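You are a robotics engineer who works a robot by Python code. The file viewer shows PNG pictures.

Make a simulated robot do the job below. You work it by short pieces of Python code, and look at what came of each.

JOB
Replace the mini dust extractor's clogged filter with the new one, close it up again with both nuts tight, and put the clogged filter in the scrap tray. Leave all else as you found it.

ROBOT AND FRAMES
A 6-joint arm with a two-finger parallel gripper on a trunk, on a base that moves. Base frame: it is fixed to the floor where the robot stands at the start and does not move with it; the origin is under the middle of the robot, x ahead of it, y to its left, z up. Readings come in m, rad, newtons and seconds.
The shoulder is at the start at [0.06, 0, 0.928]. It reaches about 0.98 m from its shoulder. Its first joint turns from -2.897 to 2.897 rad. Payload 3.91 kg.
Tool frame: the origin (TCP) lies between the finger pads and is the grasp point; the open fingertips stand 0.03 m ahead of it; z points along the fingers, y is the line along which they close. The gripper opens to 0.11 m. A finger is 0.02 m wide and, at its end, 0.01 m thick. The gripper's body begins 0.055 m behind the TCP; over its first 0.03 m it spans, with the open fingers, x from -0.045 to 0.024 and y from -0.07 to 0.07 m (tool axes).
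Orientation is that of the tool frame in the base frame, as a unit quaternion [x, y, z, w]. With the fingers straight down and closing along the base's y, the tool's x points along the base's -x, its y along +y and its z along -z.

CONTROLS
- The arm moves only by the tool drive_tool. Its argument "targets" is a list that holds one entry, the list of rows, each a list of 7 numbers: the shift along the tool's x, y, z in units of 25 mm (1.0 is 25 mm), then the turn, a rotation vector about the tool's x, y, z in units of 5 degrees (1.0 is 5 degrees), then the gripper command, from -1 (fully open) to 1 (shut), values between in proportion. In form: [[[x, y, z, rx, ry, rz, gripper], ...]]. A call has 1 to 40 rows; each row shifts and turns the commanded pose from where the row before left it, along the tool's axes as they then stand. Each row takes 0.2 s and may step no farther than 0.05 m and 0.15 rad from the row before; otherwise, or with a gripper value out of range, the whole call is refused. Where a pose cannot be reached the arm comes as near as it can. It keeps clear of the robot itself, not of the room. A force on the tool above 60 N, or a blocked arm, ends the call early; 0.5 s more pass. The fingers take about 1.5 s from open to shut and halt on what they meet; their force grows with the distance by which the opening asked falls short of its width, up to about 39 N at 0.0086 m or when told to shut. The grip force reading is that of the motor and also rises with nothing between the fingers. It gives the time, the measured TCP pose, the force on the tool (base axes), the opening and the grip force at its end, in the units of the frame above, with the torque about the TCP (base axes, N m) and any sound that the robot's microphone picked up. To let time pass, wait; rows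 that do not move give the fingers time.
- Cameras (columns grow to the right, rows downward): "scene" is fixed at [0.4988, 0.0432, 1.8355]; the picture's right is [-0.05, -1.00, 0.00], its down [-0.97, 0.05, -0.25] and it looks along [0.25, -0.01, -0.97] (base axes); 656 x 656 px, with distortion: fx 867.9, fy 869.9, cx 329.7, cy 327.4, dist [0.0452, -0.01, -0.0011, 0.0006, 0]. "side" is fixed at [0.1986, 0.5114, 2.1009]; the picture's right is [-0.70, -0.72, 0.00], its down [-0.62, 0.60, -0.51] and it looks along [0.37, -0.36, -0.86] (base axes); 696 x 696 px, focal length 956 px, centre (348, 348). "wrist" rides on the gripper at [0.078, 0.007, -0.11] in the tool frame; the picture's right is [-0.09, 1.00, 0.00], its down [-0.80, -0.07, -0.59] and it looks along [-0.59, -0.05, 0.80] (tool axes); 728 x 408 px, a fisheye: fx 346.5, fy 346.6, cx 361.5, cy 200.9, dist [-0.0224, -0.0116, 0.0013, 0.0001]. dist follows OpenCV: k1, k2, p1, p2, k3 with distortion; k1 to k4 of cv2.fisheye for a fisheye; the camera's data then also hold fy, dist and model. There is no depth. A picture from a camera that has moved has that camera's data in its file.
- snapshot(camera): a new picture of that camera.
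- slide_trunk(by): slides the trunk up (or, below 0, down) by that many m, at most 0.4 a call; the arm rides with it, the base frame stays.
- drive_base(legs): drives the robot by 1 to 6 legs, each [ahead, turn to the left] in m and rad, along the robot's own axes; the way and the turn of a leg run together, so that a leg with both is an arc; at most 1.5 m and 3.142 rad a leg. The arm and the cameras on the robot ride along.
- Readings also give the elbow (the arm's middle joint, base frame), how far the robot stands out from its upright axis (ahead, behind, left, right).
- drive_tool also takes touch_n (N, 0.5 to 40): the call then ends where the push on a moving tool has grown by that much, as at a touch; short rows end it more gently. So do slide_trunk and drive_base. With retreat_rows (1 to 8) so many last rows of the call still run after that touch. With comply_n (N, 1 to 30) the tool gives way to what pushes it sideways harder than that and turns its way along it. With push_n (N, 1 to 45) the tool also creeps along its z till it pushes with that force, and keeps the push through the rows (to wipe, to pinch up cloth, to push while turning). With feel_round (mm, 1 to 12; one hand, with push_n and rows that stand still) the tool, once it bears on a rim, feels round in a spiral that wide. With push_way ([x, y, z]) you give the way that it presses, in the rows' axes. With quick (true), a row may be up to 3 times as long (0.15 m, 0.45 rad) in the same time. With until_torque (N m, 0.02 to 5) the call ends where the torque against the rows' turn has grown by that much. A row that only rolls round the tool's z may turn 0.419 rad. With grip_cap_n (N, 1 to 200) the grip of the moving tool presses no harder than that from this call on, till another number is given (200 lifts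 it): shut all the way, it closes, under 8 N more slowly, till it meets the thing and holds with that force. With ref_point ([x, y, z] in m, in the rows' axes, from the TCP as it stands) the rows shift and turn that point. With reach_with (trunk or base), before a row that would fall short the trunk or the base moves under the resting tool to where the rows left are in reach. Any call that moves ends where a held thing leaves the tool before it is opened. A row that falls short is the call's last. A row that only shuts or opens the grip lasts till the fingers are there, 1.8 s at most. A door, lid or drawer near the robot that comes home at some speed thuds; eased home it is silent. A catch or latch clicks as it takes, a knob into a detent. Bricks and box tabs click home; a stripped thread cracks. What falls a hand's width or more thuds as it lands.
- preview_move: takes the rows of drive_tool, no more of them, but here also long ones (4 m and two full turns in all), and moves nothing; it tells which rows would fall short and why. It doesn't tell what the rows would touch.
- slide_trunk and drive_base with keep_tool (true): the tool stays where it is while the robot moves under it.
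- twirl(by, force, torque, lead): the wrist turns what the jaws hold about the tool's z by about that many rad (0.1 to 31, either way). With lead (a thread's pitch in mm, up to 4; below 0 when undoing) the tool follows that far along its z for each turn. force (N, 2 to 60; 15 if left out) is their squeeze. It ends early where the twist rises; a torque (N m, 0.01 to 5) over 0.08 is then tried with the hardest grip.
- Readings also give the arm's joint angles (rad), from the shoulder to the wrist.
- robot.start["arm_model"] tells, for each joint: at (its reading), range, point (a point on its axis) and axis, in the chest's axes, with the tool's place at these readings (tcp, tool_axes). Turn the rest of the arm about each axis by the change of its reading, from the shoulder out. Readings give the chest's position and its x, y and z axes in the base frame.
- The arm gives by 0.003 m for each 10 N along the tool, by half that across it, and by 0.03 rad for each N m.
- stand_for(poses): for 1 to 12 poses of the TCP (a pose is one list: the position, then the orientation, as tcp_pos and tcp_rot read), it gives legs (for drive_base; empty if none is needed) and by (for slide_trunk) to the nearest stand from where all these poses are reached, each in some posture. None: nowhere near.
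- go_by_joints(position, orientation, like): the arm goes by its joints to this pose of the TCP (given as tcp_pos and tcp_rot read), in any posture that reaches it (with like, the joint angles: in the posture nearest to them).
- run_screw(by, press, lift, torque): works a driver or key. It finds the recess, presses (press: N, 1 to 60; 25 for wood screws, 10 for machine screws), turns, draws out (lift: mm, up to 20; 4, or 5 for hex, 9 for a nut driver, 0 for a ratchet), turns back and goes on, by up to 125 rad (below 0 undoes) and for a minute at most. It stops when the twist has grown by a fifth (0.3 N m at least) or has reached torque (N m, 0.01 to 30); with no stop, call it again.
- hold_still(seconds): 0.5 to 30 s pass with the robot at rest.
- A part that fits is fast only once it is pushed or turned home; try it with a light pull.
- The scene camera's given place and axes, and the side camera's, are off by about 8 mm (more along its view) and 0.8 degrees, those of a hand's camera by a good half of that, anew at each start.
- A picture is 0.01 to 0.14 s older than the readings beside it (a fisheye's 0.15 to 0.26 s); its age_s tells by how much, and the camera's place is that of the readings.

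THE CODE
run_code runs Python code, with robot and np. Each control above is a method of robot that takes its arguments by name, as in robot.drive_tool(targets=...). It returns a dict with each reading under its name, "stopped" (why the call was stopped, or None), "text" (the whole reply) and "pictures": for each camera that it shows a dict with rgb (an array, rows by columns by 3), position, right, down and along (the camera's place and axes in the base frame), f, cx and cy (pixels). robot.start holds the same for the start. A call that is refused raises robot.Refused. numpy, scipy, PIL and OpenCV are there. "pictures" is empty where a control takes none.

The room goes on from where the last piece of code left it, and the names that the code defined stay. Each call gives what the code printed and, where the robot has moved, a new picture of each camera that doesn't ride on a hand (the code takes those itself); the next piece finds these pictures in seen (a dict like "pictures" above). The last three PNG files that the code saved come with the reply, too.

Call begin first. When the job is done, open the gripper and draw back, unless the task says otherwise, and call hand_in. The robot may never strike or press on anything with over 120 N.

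Request:
begin()

```text
The code runs in /workdir/runs/start0.
t: 0.0
tcp_pos: [0.1755, 0.4242, 1.0612]
tcp_rot: [0.0, 1.0, 0.0, 0.0]
wrist_force: [0.1, -0.3, 0.4]
moment: [0.0, -0.03, 0.03]
opening: 0.1097
grasp_force: 0.1
joint angles: [-1.307, 0.086, 0.0, 1.744, 0.0, 1.314, 1.307]
elbow: [0.078, 0.0667, 1.3239]
trunk travel left (down, up): [-0.353, 0.257]
robot x, y, heading: [-0.0002, 0.0009, 0.001]
stands out: [0.26, 0.26, 0.494, 0.263]
chest position: [-0.0006, -0.0001, 0.9289]
chest axes: [[1.0, 0.0, 0.0], [0.0, 1.0, -0.0001], [0.0, 0.0001, 1.0]]
at 0 s; pictures: scene, side
```

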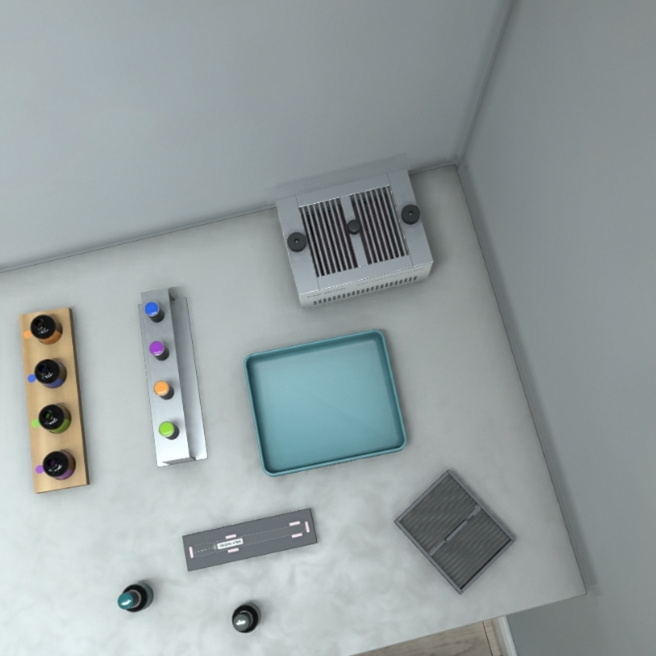

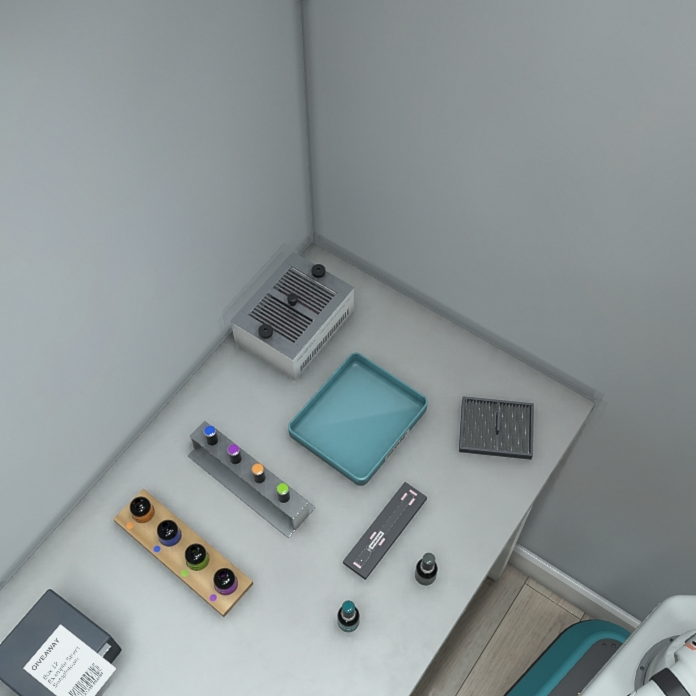

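```python
import cv2, json
from PIL import Image
s=robot.start
for k,v in s.items():
    if k not in('pictures','text'): print(k,v)
for k,p in s['pictures'].items():
    print(k,{a:b for a,b in p.items() if a!='rgb'})
def crop(p,x0,y0,x1,y1,sc,name):
    im=p['rgb'] if isinstance(p,dict) else p
    c=cv2.resize(np.ascontiguousarray(im[y0:y1,x0:x1]),None,fx=sc,fy=sc,interpolation=cv2.INTER_CUBIC)
    Image.fromarray(c).save(name)
P=s['pictures']
crop(P['scene'],255,145,455,325,5,'a.png')
crop(P['side'],210,230,380,390,6,'b.png')
crop(P['scene'],380,455,530,605,6,'c.png')
```

```text
stopped None
t 0.0
tcp_pos [0.1755, 0.4242, 1.0612]
tcp_rot [0.0, 1.0, 0.0, 0.0]
wrist_force [0.1, -0.3, 0.4]
moment [0.0, -0.03, 0.03]
opening 0.1097
grasp_force 0.1
joint angles [-1.307, 0.086, 0.0, 1.744, 0.0, 1.314, 1.307]
elbow [0.078, 0.0667, 1.3239]
trunk travel left (down, up) [-0.353, 0.257]
robot x, y, heading [-0.0002, 0.0009, 0.001]
stands out [0.26, 0.26, 0.494, 0.263]
chest position [-0.0006, -0.0001, 0.9289]
chest axes [[1.0, 0.0, 0.0], [0.0, 1.0, -0.0001], [0.0, 0.0001, 1.0]]
arm_model {'at': [-1.30673, 0.08465, 0.0, 1.74289, 0.0, 1.31406, 1.30673], 'range': [[-2.86234, 2.86234], [-1.46608, 2.05949], [0.0, 0.0], [0.03491, 2.56563], [-2.86234, 2.86234], [-2.00713, 2.00713], [-3.00197, 3.00197]], 'point': [[0.06, -0.0001, -0.1598], [0.06, -0.0001, 0.0002], [0.0627, 0.0097, 0.1197], [0.0787, 0.0689, 0.3955], [0.1111, 0.1887, 0.402], [0.1746, 0.4237, 0.3382], [0.1746, 0.4237, 0.2682]], 'axis': [[0.0, 0.0001, -1.0], [-0.9653, 0.261, 0.0], [0.0, 0.0, 0.0], [-0.9653, 0.261, 0.0], [0.2524, 0.9337, -0.2539], [-0.9654, 0.261, 0.0], [0.0001, 0.0001, -1.0]], 'slides': [False, False, False, False, False, False, False], 'tcp': [0.1746, 0.4237, 0.1332], 'tool_axes': [[-1.0, -0.0001, -0.0001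], [-0.0001, 1.0, 0.0001], [0.0001, 0.0001, -1.0]]}
scene {'position': array([0.4988, 0.0432, 1.8355]), 'right': array([-0.0522, -0.9986,  0.    ]), 'down': array([-0.9671,  0.0506, -0.2492]), 'along': array([ 0.2489, -0.013 , -0.9685]), 'f': 867.9, 'cx': 329.7, 'cy': 327.4, 'fy': 869.9, 'dist': array([ 0.0452, -0.01  , -0.0011,  0.0006,  0.    ]), 'model': 'radial', 'age_s': 0.078}
wrist {'position': array([0.0972, 0.4315, 1.1688]), 'right': array([8.730e-02, 9.962e-01, 3.000e-04]), 'down': array([ 0.8003, -0.0703,  0.5955]), 'along': array([ 0.5933, -0.0518, -0.8034]), 'f': 346.5, 'cx': 361.5, 'cy': 200.9, 'fy': 346.6, 'dist': array([-0.0224, -0.0116,  0.0013,  0.0001]), 'model': 'fisheye', 'age_s': 0.224}
side {'position': array([0.1986, 0.5114, 2.1009]), 'right': array([-0.6969, -0.7172,  0.    ]), 'down': array([-0.6162,  0.5988, -0.5116]), 'along': array([ 0.3669, -0.3565, -0.8592]), 'f': 956.1, 'cx': 348.0, 'cy': 348.0, 'age_s': 0.087}
at 0 s; pictures: a.png, b.png, c.png
```

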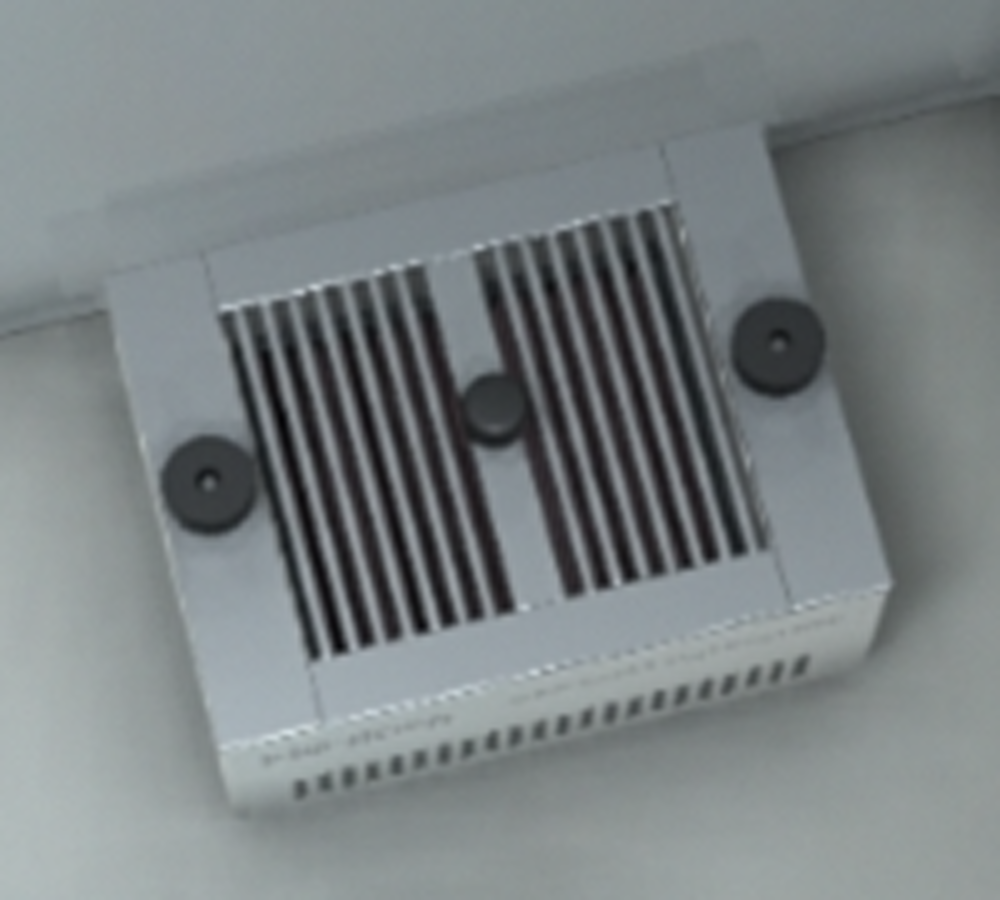

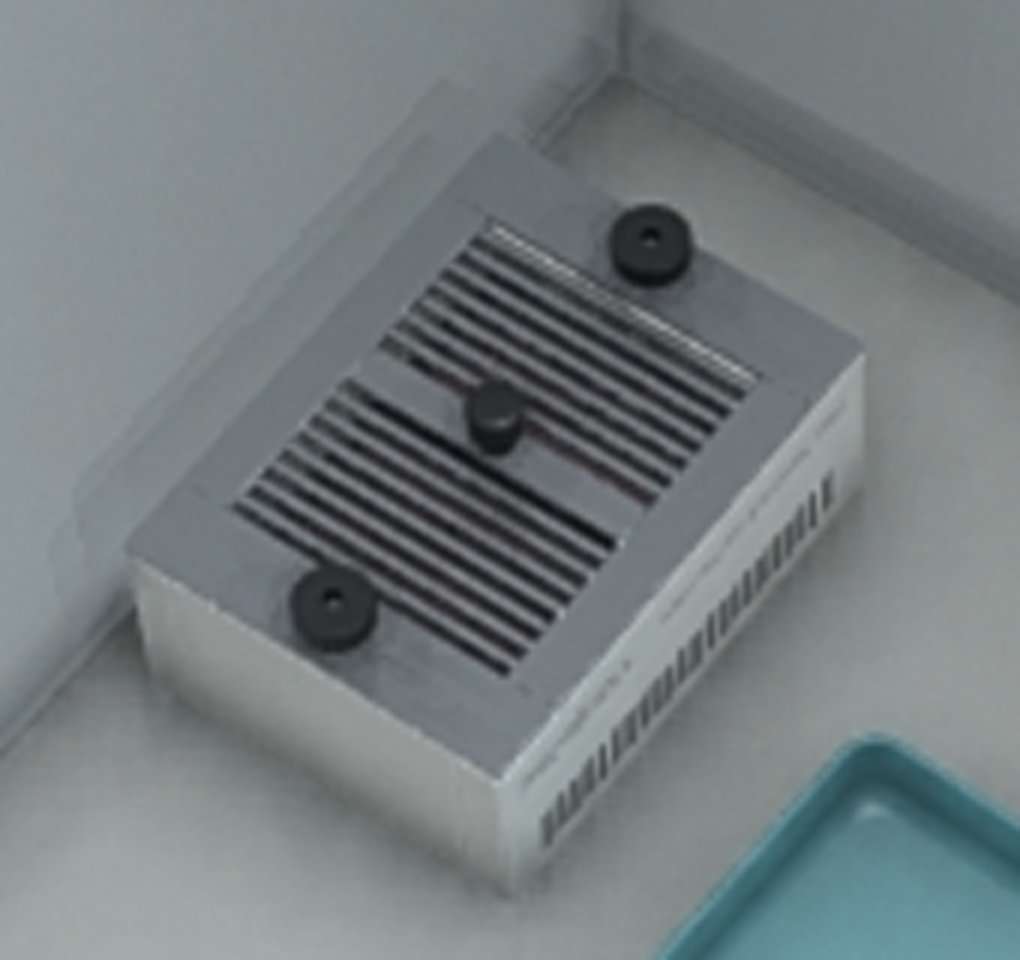

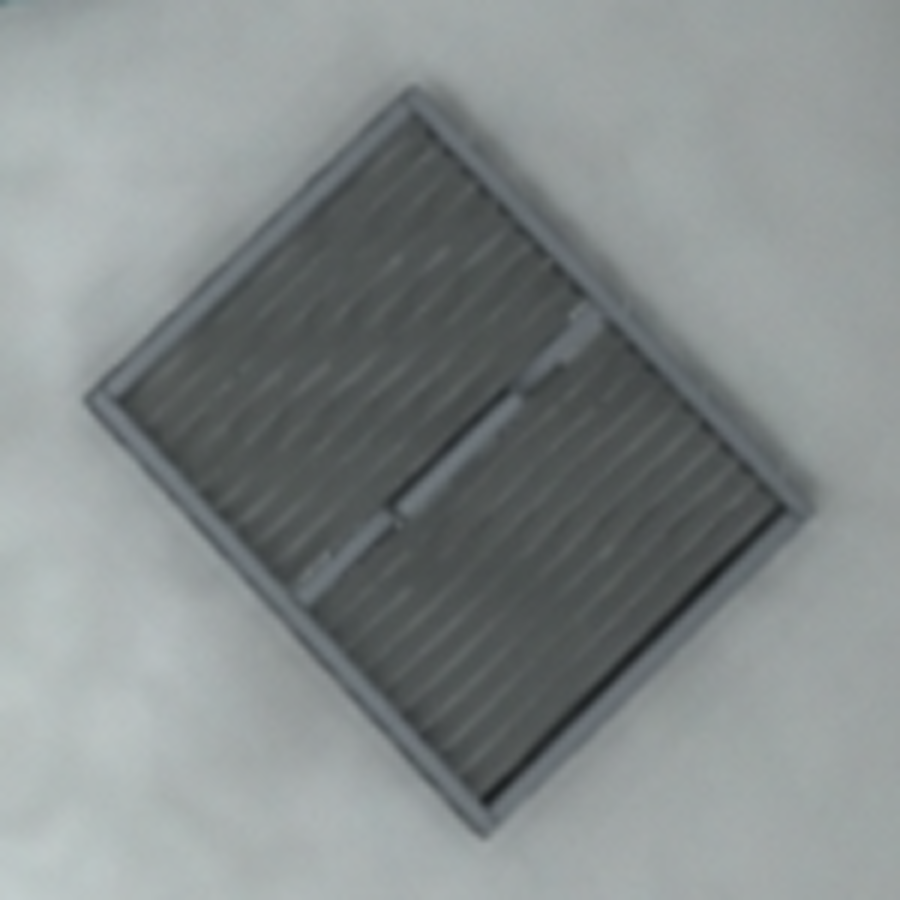

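```python
from scipy.spatial.transform import Rotation as Rot
def ray(p,u,v):
    K=np.array([[p['f'],0,p['cx']],[0,p.get('fy',p['f']),p['cy']],[0,0,1.]])
    pt=np.array([[[u,v]]],float)
    if p.get('model')=='fisheye':
        xy=cv2.fisheye.undistortPoints(pt,K,np.array(p['dist'],float))[0,0]
    elif 'dist' in p:
        xy=cv2.undistortPoints(pt,K,np.array(p['dist'],float))[0,0]
    else: xy=np.array([(u-p['cx'])/p['f'],(v-p['cy'])/p['f']])
    d=xy[0]*np.array(p['right'])+xy[1]*np.array(p['down'])+np.array(p['along'])
    return np.array(p['position'],float),d/np.linalg.norm(d)
def proj(p,X):
    X=np.atleast_2d(np.array(X,float))-p['position']
    c=np.stack([X@p['right'],X@p['down'],X@p['along']],1)
    K=np.array([[p['f'],0,p['cx']],[0,p.get('fy',p['f']),p['cy']],[0,0,1.]])
    if p.get('model')=='fisheye':
        return cv2.fisheye.projectPoints(c[None],np.zeros(3),np.zeros(3),K,np.array(p['dist'],float))[0][0]
    return cv2.projectPoints(c,np.zeros(3),np.zeros(3),K,np.array(p.get('dist',np.zeros(5)),float))[0][:,0]
def tri(obs):
    A=np.zeros((3,3));b=np.zeros(3);R=[]
    for p,u,v in obs:
        o,d=ray(p,u,v);M=np.eye(3)-np.outer(d,d);A+=M;b+=M@o;R.append((o,M))
    X=np.linalg.solve(A,b)
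    return X,[round(float(np.linalg.norm(M@(X-o))),4) for o,M in R]
def onz(p,u,v,z):
    o,d=ray(p,u,v);return o+d*(z-o[2])/d[2]
np.set_printoptions(precision=4,suppress=True)
S,D=P['scene'],P['side']
pts={'nutL':((255+208/5,145+481/5),(210+333/6,230+598/6)),
'nutR':((255+779/5,145+341/5),(210+651/6,230+236/6)),
'knob':((255+495/5,145+403/5),(210+495/6,230+403/6)),
'cFL':((255+220/5,145+746/5),(210+503/6,230+783/6)),
'cFR':((255+892/5,145+583/5),(210+865/6,230+350/6)),
'cBL':((255+103/5,145+277/5),(210+128/6,230+552/6)),
'cBR':((255+762/5,145+122/5),(210+497/6,230+133/6)),
'botFL':((255+232/5,145+808/5),(210+512/6,230+897/6)),
'tabcorner':((458,164),(313,242)),
'tabcorner2':((586,594),(594,402)),
'f1':((449,470),(462,397)),'f2':((515,540),(533,402)),'f3':((461,594),(533,453)),'f4':((394,521),(459,449)),
'tr1':((247,355),(289,428)),'tr2':((384,331),(357,353)),'tr3':((407,446),(427,400)),'tr4':((267,475),(362,479)),
'bot1':((128,601),(348,606)),'bot2':((241,621),(429,558))}
for k,(a,b) in pts.items():
    print(k,*tri([(S,*a),(D,*b)]))
Image.fromarray(P['wrist']['rgb']).save('a.png')
crop(D,440,380,550,480,8,'b.png')
crop(D,280,340,440,500,6,'c.png')
```

```text
nutL [0.854  0.0615 0.8478] [0.0076, 0.0076]
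nutR [ 0.8856 -0.0796  0.8385] [0.0082, 0.0082]
knob [ 0.8694 -0.0087  0.8487] [0.008, 0.008]
cFL [0.7924 0.0613 0.829 ] [0.0086, 0.0086]
cFR [ 0.8303 -0.106   0.8142] [0.0083, 0.0083]
cBL [0.9119 0.0851 0.833 ] [0.0094, 0.0094]
cBR [ 0.9506 -0.0815  0.8211] [0.0086, 0.0086]
botFL [0.7952 0.0602 0.7635] [0.0088, 0.0088]
tabcorner [ 0.9924 -0.1616  0.7362] [0.0096, 0.0096]
tabcorner2 [ 0.4335 -0.2614  0.745 ] [0.0023, 0.0023]
f1 [ 0.5845 -0.1102  0.7583] [0.004, 0.004]
f2 [ 0.4983 -0.1805  0.7648] [0.0037, 0.0037]
f3 [ 0.4404 -0.1097  0.7718] [0.004, 0.004]
f4 [ 0.5266 -0.0385  0.761 ] [0.0046, 0.0046]
tr1 [0.7321 0.1302 0.7793] [0.0086, 0.0086]
tr2 [ 0.7578 -0.0427  0.7686] [0.0074, 0.0074]
tr3 [ 0.6143 -0.0592  0.7754] [0.004, 0.004]
tr4 [0.5868 0.1111 0.7893] [0.0043, 0.0043]
bot1 [0.4562 0.2653 0.8339] [0.0031, 0.0031]
bot2 [0.4275 0.1413 0.8342] [0.0046, 0.0046]
at 0 s; pictures: a.png, b.png, c.png
```

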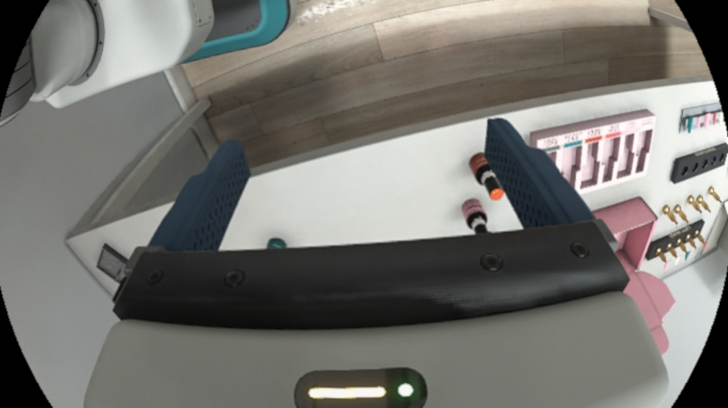

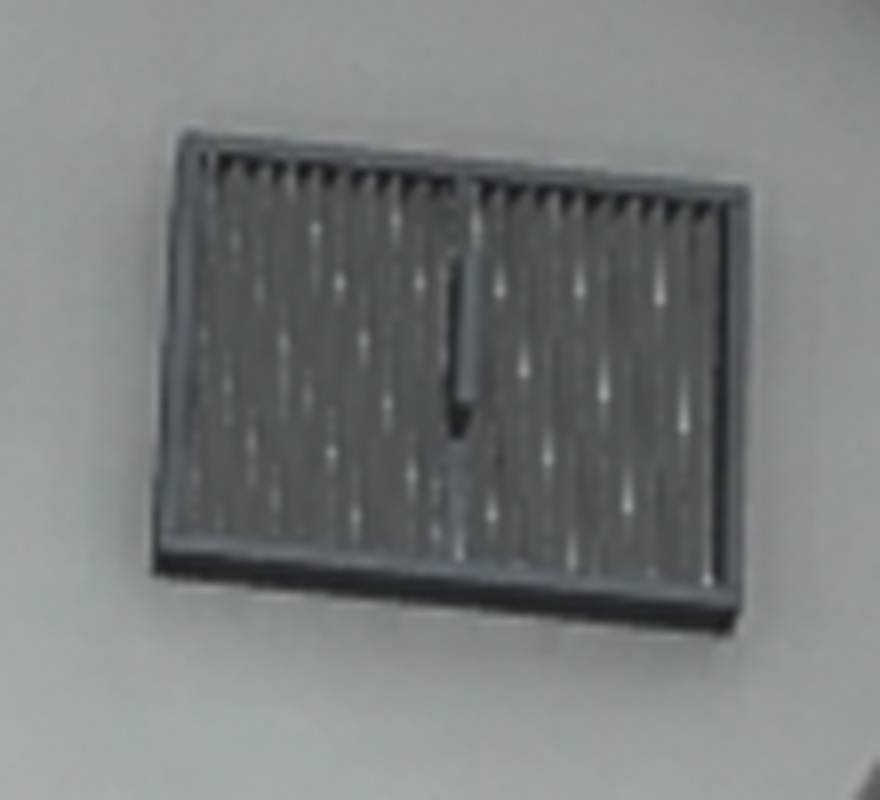

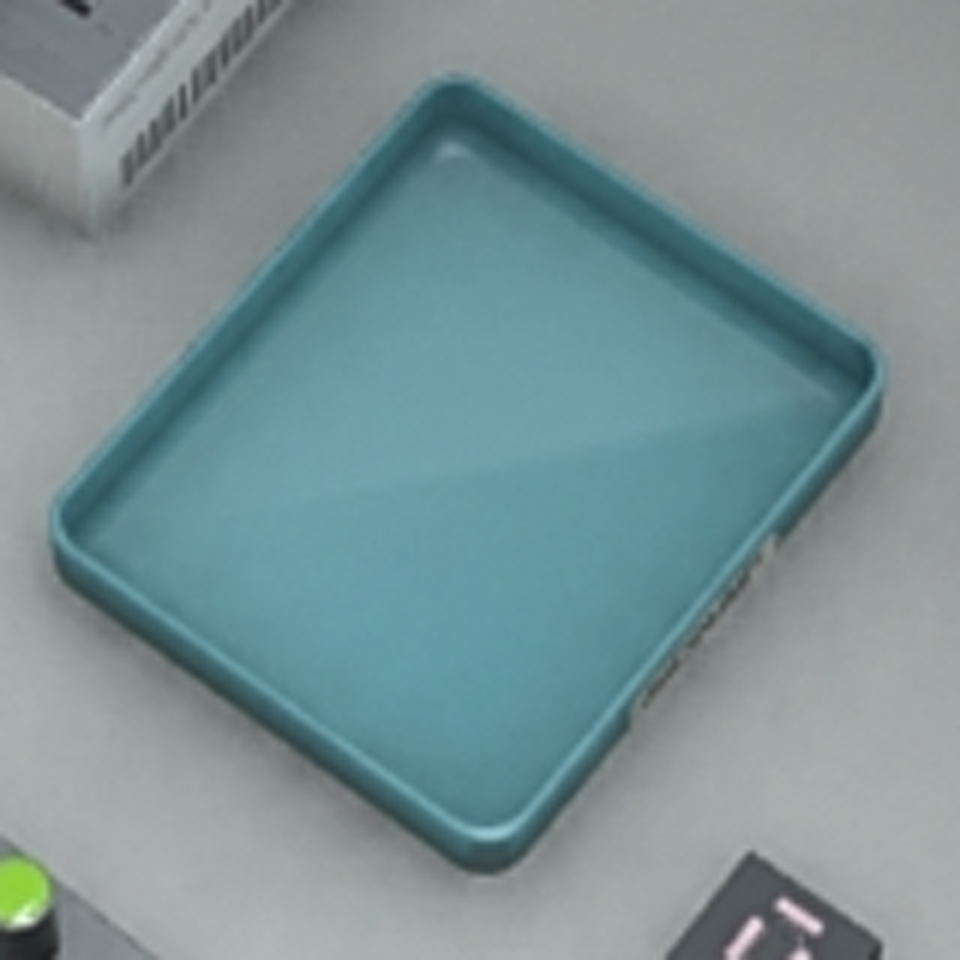

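```python
for uv in [(586,594),(345,655),(458,164),(0,271),(250,210)]:
    print(uv,onz(S,*uv,0.75))
for uv in [(594,402),(412,695),(313,242),(0,590)]:
    print(uv,onz(D,*uv,0.75))
def Rdown(yaw):  # yaw deg about base z, from default (tool x -> -x)
    return Rot.from_euler('z',yaw,degrees=True)*Rot.from_quat([0,1,0,0])
poses=[]
for p in [(0.886,-0.08,0.83),(0.886,-0.08,0.93),(0.854,0.06,0.93),(0.51,-0.11,0.77),(0.51,-0.11,0.9)]:
    poses.append(list(p)+list(Rdown(12).as_quat()))
r=robot.stand_for(poses=poses);print(r)
crop(D,480,520,696,696,4,'a.png')
crop(P['wrist'],0,0,364,204,3,'b.png')
```

```text
(586, 594) [ 0.4356 -0.2584  0.75  ]
(345, 655) [0.3818 0.0315 0.75  ]
(458, 164) [ 0.996  -0.1565  0.75  ]
(0, 271) [0.8758 0.4545 0.75  ]
(250, 210) [0.9446 0.1265 0.75  ]
(594, 402) [ 0.431  -0.2601  0.75  ]
(412, 695) [0.3235 0.2694 0.75  ]
(313, 242) [ 0.9742 -0.1563  0.75  ]
(0, 590) [0.8334 0.5881 0.75  ]
{'stopped': None, 'text': 'legs: [[0.0, 0.464], [0.3354, 0.0], [0.0, -0.464]]\nby: -0.1', 'legs': [[0.0, 0.464], [0.3354, 0.0], [0.0, -0.464]], 'by': -0.1, 'pictures': {}}
at 0 s; pictures: scene, side, a.png, b.png
```

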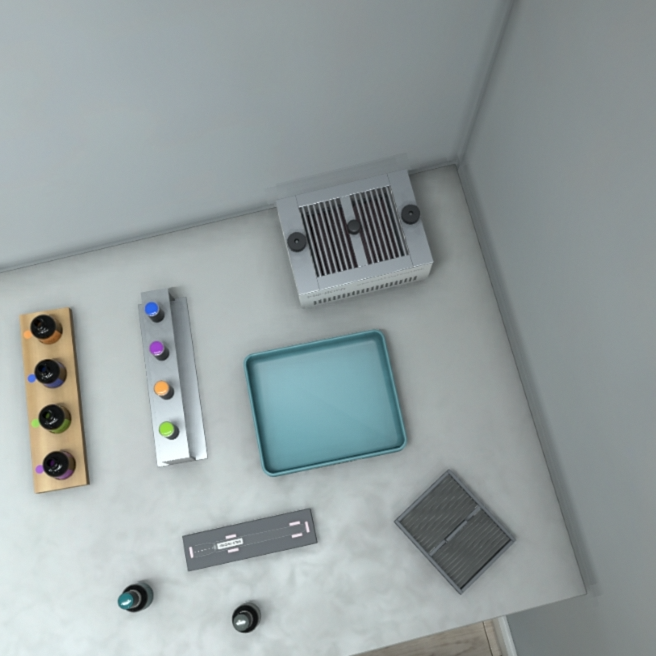

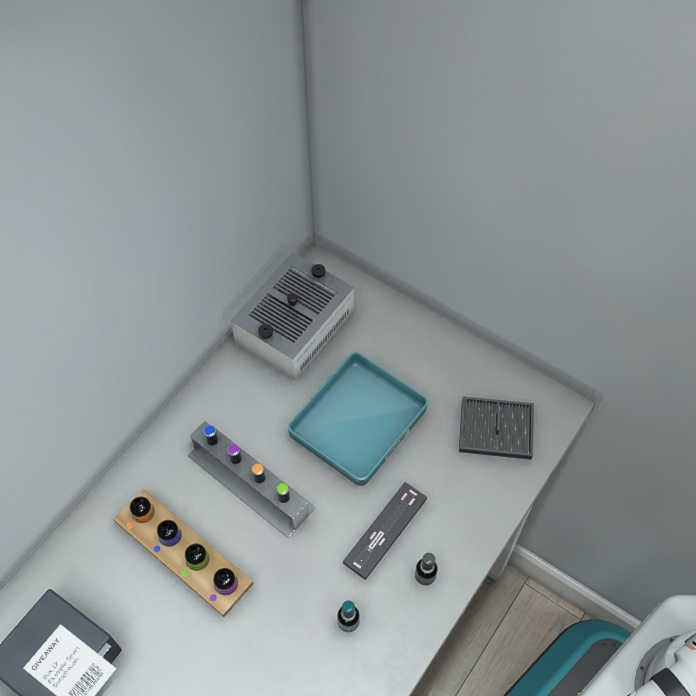

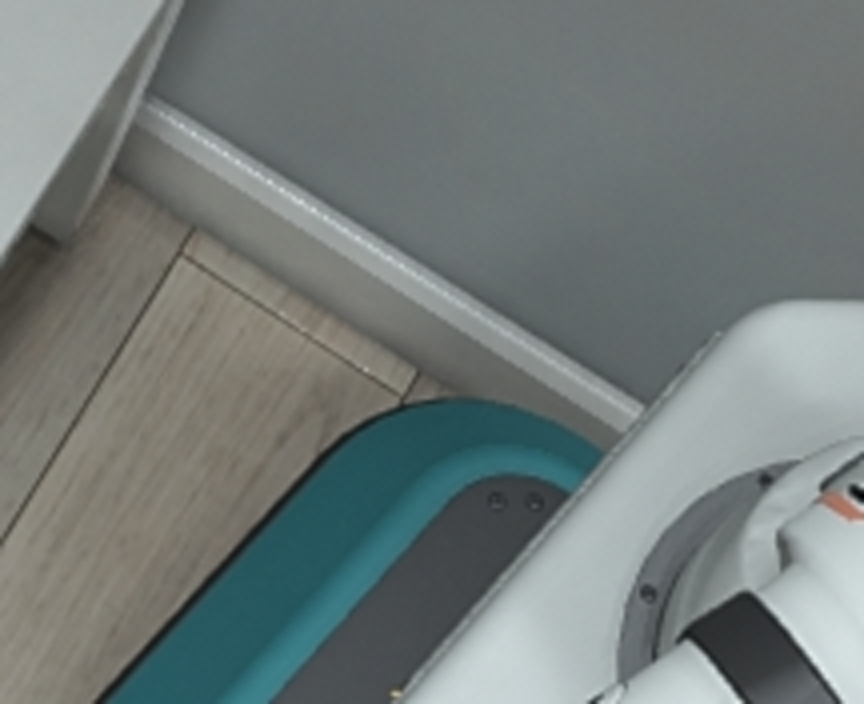

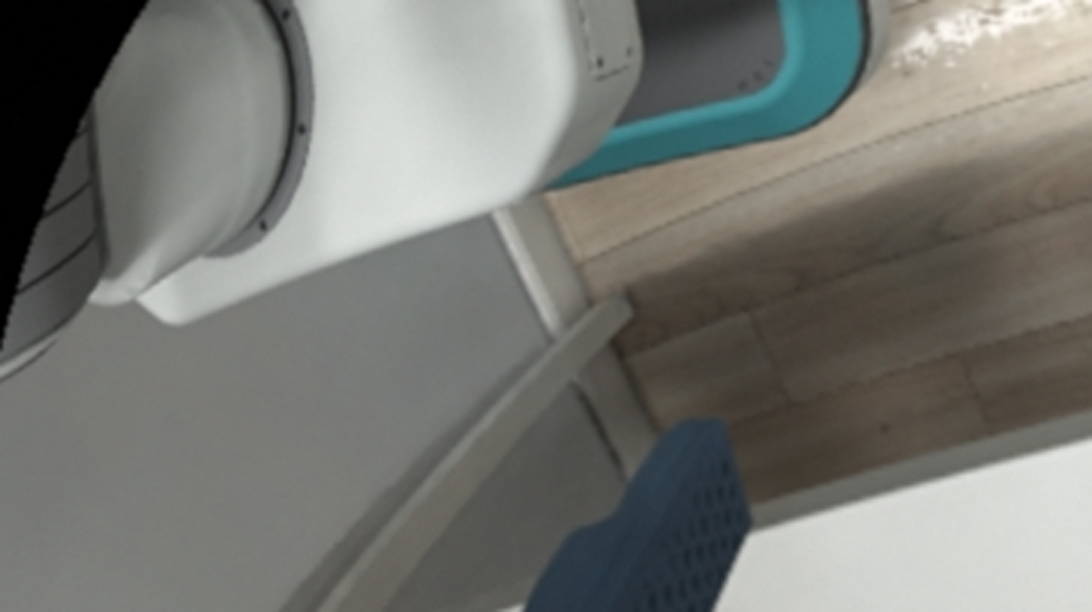

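```python
W=P['wrist']
n_=np.array([np.cos(np.radians(10.5)),np.sin(np.radians(10.5)),0]);l_=np.array([-n_[1],n_[0],0])
def nl(X): return np.array([X@n_,X@l_,X[2]])
X,e=tri([(D,480+750/4,520+312/4),(W,178/3,322/3)]);print('trunk FR corner',X,e)
for uv in [(480+62/4,520+242/4),(480+30/4,520+226/4),(480+115/4,520+172/4),(480+400/4,520+365/4),(480+610/4,520+448/4)]:
    X=onz(D,*uv,0);print('floor',X,nl(X))
for uv in [(625/3,292/3),(633/3,315/3),(590/3,305/3),(550/3,195/3)]:
    X=onz(W,*uv,0);print('floorW',X,nl(X))
for z in (0.55,0.6,0.65,0.7,0.75):
    print(z,onz(D,480+400/4,520+695/4,z),onz(D,480+720/4,520+335/4,z),onz(W,200/3,315/3,z),onz(W,490/3,208/3,z))
```

```text
trunk FR corner [ 0.1599 -0.0812  0.7636] [0.0023, 0.0023]
floor [ 0.4326 -0.1754  0.    ] [ 0.3934 -0.2513  0.    ]
floor [ 0.4511 -0.1694  0.    ] [ 0.4127 -0.2487  0.    ]
floor [ 0.4383 -0.227   0.    ] [ 0.3896 -0.3031  0.    ]
floor [ 0.2577 -0.2568  0.    ] [ 0.2066 -0.2994  0.    ]
floor [ 0.1498 -0.3032  0.    ] [ 0.092  -0.3254  0.    ]
floorW [ 0.4272 -0.1752 -0.    ] [ 0.3881 -0.2501 -0.    ]
floorW [ 0.4598 -0.1726  0.    ] [ 0.4207 -0.2535  0.    ]
floorW [ 0.435  -0.2303  0.    ] [ 0.3857 -0.3057  0.    ]
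floorW [ 0.2788 -0.2463  0.    ] [ 0.2293 -0.293   0.    ]
0.55 [0.1614 0.0451 0.55  ] [ 0.1591 -0.1587  0.55  ] [ 0.1921 -0.3174  0.55  ] [0.1907 0.0228 0.55  ]
0.6 [0.1626 0.0601 0.6   ] [ 0.1604 -0.1371  0.6   ] [ 0.1844 -0.2569  0.6   ] [0.1832 0.0558 0.6   ]
0.65 [0.1638 0.0751 0.65  ] [ 0.1617 -0.1155  0.65  ] [ 0.1767 -0.1964  0.65  ] [0.1756 0.0888 0.65  ]
0.7 [0.165  0.0902 0.7   ] [ 0.163  -0.0939  0.7   ] [ 0.1691 -0.1359  0.7   ] [0.168  0.1218 0.7   ]
0.75 [0.1662 0.1052 0.75  ] [ 0.1642 -0.0723  0.75  ] [ 0.1614 -0.0753  0.75  ] [0.1605 0.1549 0.75  ]
at 0 s; pictures: none, as the robot has not moved
```

```python
outl=[(100,700),(220,570),(330,440),(400,405),(460,398),(530,410),(600,450)]
for z in (0.1,0.15,0.2,0.25):
    print(z,[tuple(np.round(onz(D,480+u/4,520+v/4,z)[:2],3)) for u,v in outl])
outw=[(555,188),(700,155),(800,132),(845,100),(865,50),(865,0)]
for z in (0.1,0.15,0.2,0.25):
    print(z,[tuple(np.round(onz(W,u/3,v/3,z)[:2],3)) for u,v in outw])
crop(D,540,580,660,696,8,'a.png')
```

```text
0.1 [(np.float64(0.254), np.float64(0.019)), (np.float64(0.253), np.float64(-0.072)), (np.float64(0.256), np.float64(-0.164)), (np.float64(0.242), np.float64(-0.204)), (np.float64(0.222), np.float64(-0.229)), (np.float64(0.193), np.float64(-0.25)), (np.float64(0.155), np.float64(-0.26))]
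0.15 [(np.float64(0.252), np.float64(0.032)), (np.float64(0.252), np.float64(-0.058)), (np.float64(0.254), np.float64(-0.147)), (np.float64(0.241), np.float64(-0.186)), (np.float64(0.222), np.float64(-0.211)), (np.float64(0.193), np.float64(-0.231)), (np.float64(0.156), np.float64(-0.241))]
0.2 [(np.float64(0.251), np.float64(0.044)), (np.float64(0.25), np.float64(-0.043)), (np.float64(0.253), np.float64(-0.13)), (np.float64(0.24), np.float64(-0.168)), (np.float64(0.221), np.float64(-0.192)), (np.float64(0.193), np.float64(-0.212)), (np.float64(0.157), np.float64(-0.221))]
0.25 [(np.float64(0.25), np.float64(0.056)), (np.float64(0.249), np.float64(-0.029)), (np.float64(0.251), np.float64(-0.113)), (np.float64(0.239), np.float64(-0.15)), (np.float64(0.22), np.float64(-0.174)), (np.float64(0.193), np.float64(-0.193)), (np.float64(0.158), np.float64(-0.202))]
0.1 [(np.float64(0.257), np.float64(-0.18)), (np.float64(0.259), np.float64(0.006)), (np.float64(0.255), np.float64(0.121)), (np.float64(0.228), np.float64(0.175)), (np.float64(0.178), np.float64(0.203)), (np.float64(0.125), np.float64(0.21))]
0.15 [(np.float64(0.249), np.float64(-0.151)), (np.float64(0.251), np.float64(0.026)), (np.float64(0.247), np.float64(0.136)), (np.float64(0.222), np.float64(0.187)), (np.float64(0.174), np.float64(0.214)), (np.float64(0.124), np.float64(0.221))]
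0.2 [(np.float64(0.242), np.float64(-0.122)), (np.float64(0.244), np.float64(0.046)), (np.float64(0.24), np.float64(0.15)), (np.float64(0.216), np.float64(0.199)), (np.float64(0.171), np.float64(0.224)), (np.float64(0.122), np.float64(0.231))]
0.25 [(np.float64(0.234), np.float64(-0.094)), (np.float64(0.236), np.float64(0.066)), (np.float64(0.233), np.float64(0.165)), (np.float64(0.21), np.float64(0.211)), (np.float64(0.167), np.float64(0.235)), (np.float64(0.121), np.float64(0.241))]
at 0 s; pictures: a.png
```

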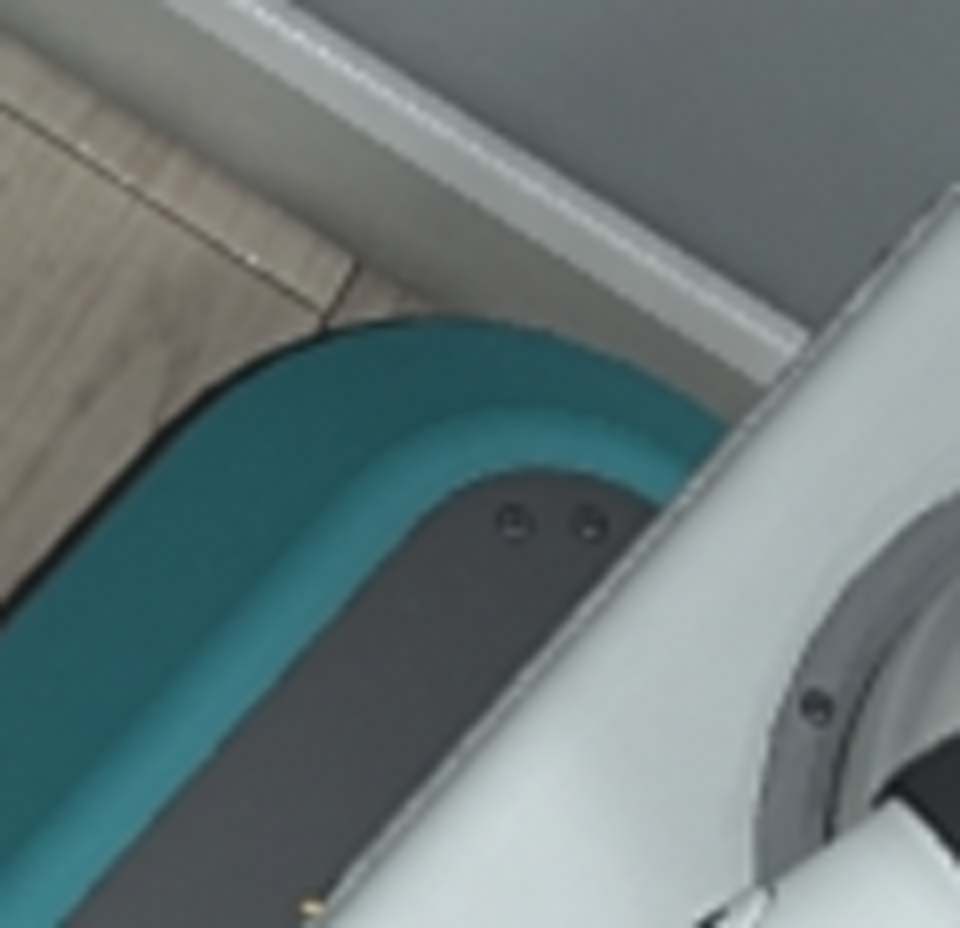

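```python
def show(r,keys=('stopped','tcp_pos','tcp_rot','wrist_force','moment','opening','grasp_force')):
    print({k:r.get(k) for k in keys})
r=robot.drive_base(legs=[[0,0.36],[0.11,0]])
print(r['text'])
```

```text
t: 2.9
tcp_pos: [0.1164, 0.4966, 1.0619]
tcp_rot: [-0.178, 0.984, 0.0, -0.001]
wrist_force: [0.4, -0.4, -0.4]
moment: [0.02, -0.02, 0.01]
opening: 0.1097
grasp_force: 0.1
joint angles: [-1.306, 0.084, 0.0, 1.744, 0.0, 1.314, 1.306]
elbow: [0.1523, 0.1345, 1.324]
trunk travel left (down, up): [-0.353, 0.257]
robot x, y, heading: [0.1019, 0.038, 0.361]
stands out: [0.26, 0.26, 0.494, 0.263]
chest position: [0.1033, 0.0393, 0.9288]
chest axes: [[0.936, 0.3519, 0.0004], [-0.3519, 0.936, -0.0001], [-0.0004, 0.0, 1.0]]
at 3 s; pictures: scene, side
```

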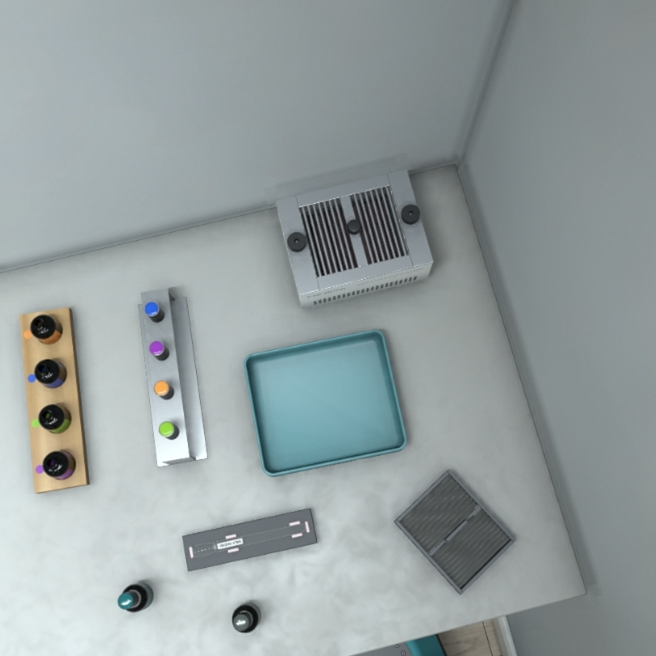

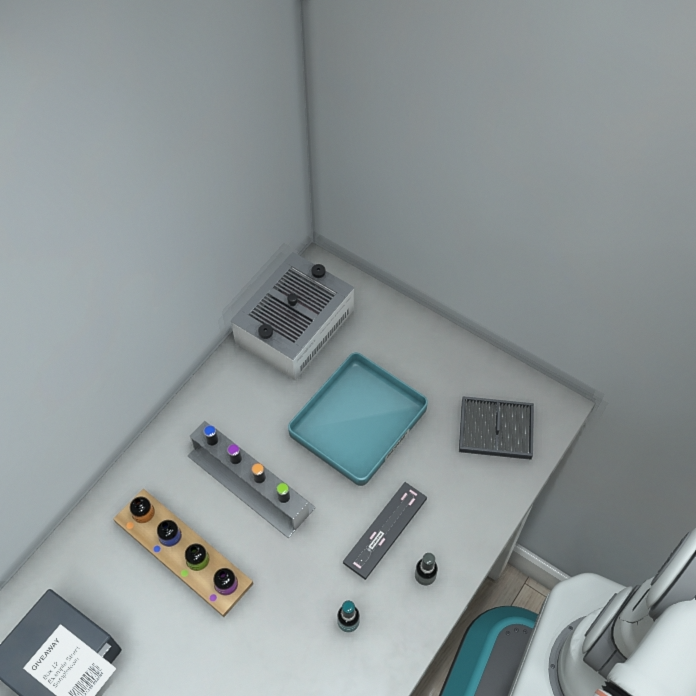

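```python
r=robot.drive_base(legs=[[0,-0.178],[0.05,0]])
print(r['text'])
last=r
grip=-1.0
def g_of(w): return float(np.clip(1-2*w/0.11,-1,1))
def pose(r=None):
    r=r or last
    return np.array(r['tcp_pos'],float),Rot.from_quat(r['tcp_rot'])
def mkrows(p0,R0,p1,R1,g,step=0.03,astep=0.12,nmin=1):
    p1=np.array(p1,float)
    rv=(R0.inv()*R1).as_rotvec()
    n=int(max(nmin,np.ceil(np.linalg.norm(p1-p0)/step),np.ceil(np.linalg.norm(rv)/astep)))
    rows=[];R=R0
    for i in range(n):
        d=R.inv().apply((p1-p0)/n)/0.025
        rows.append([*map(float,d),*map(float,np.degrees(rv/n)/5),float(g)])
        R=R*Rot.from_rotvec(rv/n)
    return rows
def drive(rows,**kw):
    global last
    for i in range(0,len(rows),40):
        last=robot.drive_tool(targets=[rows[i:i+40]],**kw)
        if last['stopped']: break
    return last
def move(p1,R1=None,g=None,step=0.03,astep=0.12,settle=0,**kw):
    global grip
    if g is not None: grip=g
    p0,R0=pose()
    if R1 is None: R1=R0
    rows=mkrows(p0,R0,p1,R1,grip,step,astep)+[[0,0,0,0,0,0,float(grip)]]*settle
    return drive(rows,**kw)
def st(r=None):
    r=r or last
    p,R=pose(r)
    e=(R*Rot.from_quat([0,1,0,0]).inv()).as_euler('xyz',degrees=True)
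    print('t',r['t'],'p',p,'rpy',np.round(e,2),'F',r['wrist_force'],'M',r['moment'],'open',r['opening'],'gf',r['grasp_force'],'stop',r['stopped'], r.get('sound',''))
def snap(cam='wrist',name=None,sc=2):
    global last
    r=robot.snapshot(camera=cam)
    p=r['pictures'][cam]
    if name:
        im=p['rgb']
        if cam=='wrist': im=im[::-1,::-1]
        Image.fromarray(cv2.resize(np.ascontiguousarray(im),None,fx=sc,fy=sc,interpolation=cv2.INTER_CUBIC)).save(name)
    return p
p0,R0=pose()
rows=[]
wp=[((0.45,0.3,1.04),10),((0.62,0.0,1.0),10),((0.886,-0.08,0.93),12),((0.886,-0.08,0.82),12),((0.886,-0.08,0.93),12),((0.51,-0.11,0.9),12),((0.51,-0.11,0.76),-50)]
for p,y in wp:
    rows+=mkrows(p0,R0,p,Rdown(y),-1,step=0.15,astep=0.4);p0=np.array(p);R0=Rdown(y)
print(robot.preview_move(targets=[rows])['text'])
```

```text
t: 4.4
tcp_pos: [0.2454, 0.4954, 1.0604]
tcp_rot: [-0.091, 0.996, 0.0, 0.0]
wrist_force: [1.0, -1.2, 0.0]
moment: [0.02, 0.06, 0.0]
opening: 0.1097
grasp_force: 0.1
joint angles: [-1.306, 0.084, 0.0, 1.744, 0.0, 1.316, 1.306]
elbow: [0.2159, 0.1297, 1.3254]
trunk travel left (down, up): [-0.353, 0.257]
robot x, y, heading: [0.1502, 0.0461, 0.185]
stands out: [0.26, 0.26, 0.493, 0.263]
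chest position: [0.1523, 0.046, 0.9286]
chest axes: [[0.9832, 0.1825, -0.0014], [-0.1825, 0.9832, 0.0001], [0.0014, 0.0002, 1.0]]
every row is in reach
at 4 s; pictures: scene, side
```

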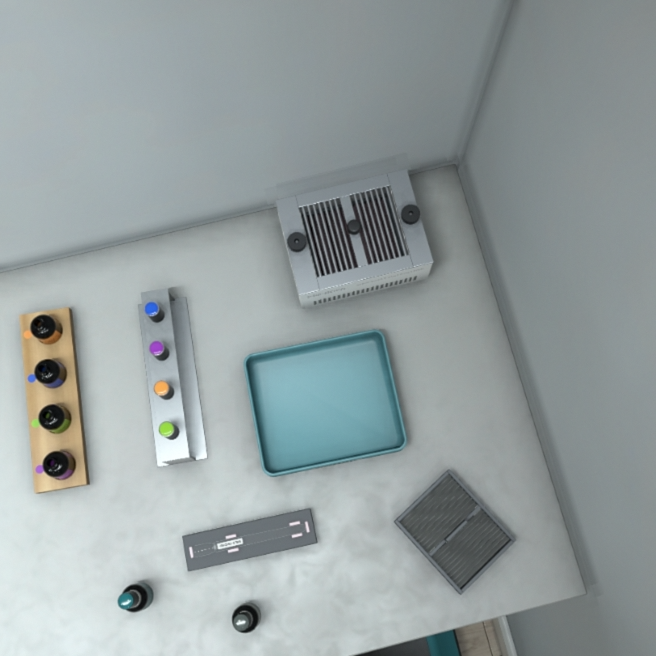

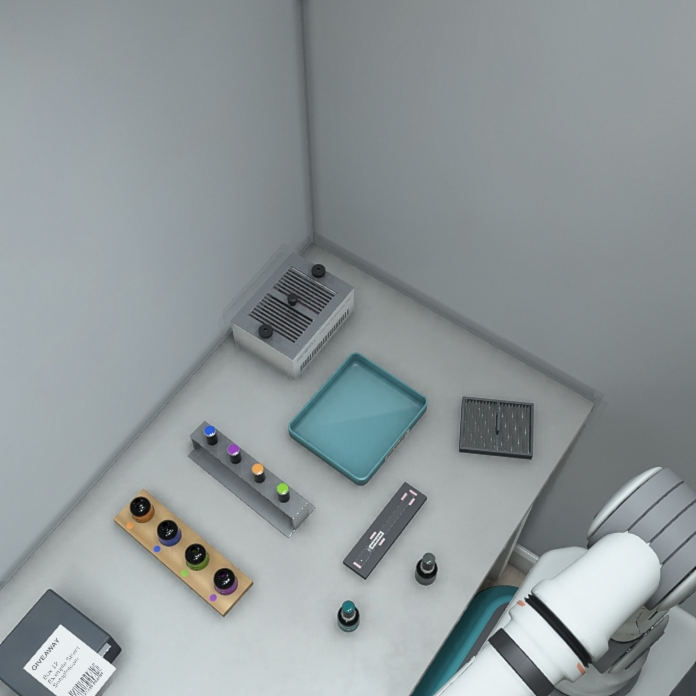

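```python
move((0.48,0.30,1.04),Rdown(10),step=0.04);st()
move((0.57,-0.07,0.90),Rdown(10),step=0.04);st()
w1=snap(name='a.png')
move((0.70,0.02,0.90),Rdown(10));st()
w2=snap(name='b.png')
print(last['text'])
```

```text
t 6.5 p [0.479  0.3005 1.0411] rpy [-0.12 -0.1  10.1 ] F [-0.6, -0.5, -0.2] M [0.03, 0.02, 0.01] open 0.1097 gf 0.0 stop None 
t 9.2 p [ 0.5715 -0.0702  0.899 ] rpy [ 0.12  0.1  10.1 ] F [-0.6, 0.6, -0.2] M [0.0, -0.01, -0.02] open 0.1097 gf 0.0 stop None 
t 10.8 p [0.699  0.0206 0.9015] rpy [-0.09  0.24  9.98] F [0.4, 0.3, 0.2] M [-0.03, 0.02, 0.01] open 0.1097 gf 0.0 stop None 
t: 10.8
tcp_pos: [0.699, 0.0206, 0.9015]
tcp_rot: [-0.087, 0.996, -0.001, -0.002]
wrist_force: [0.4, 0.3, 0.2]
moment: [-0.03, 0.02, 0.01]
opening: 0.1097
grasp_force: 0.0
joint angles: [0.257, 0.342, 0.0, 1.855, -0.003, 0.948, -0.246]
elbow: [0.3826, 0.043, 1.2943]
joints allow a turn about the tool's z of: [3.142, -2.618]
trunk travel left (down, up): [-0.353, 0.257]
robot x, y, heading: [0.1502, 0.0461, 0.185]
stands out: [0.589, 0.26, 0.263, 0.263]
chest position: [0.1493, 0.0463, 0.9276]
chest axes: [[0.9832, 0.1824, 0.0001], [-0.1824, 0.9832, 0.0001], [-0.0001, -0.0001, 1.0]]
at 11 s; pictures: scene, side, a.png, b.png
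```

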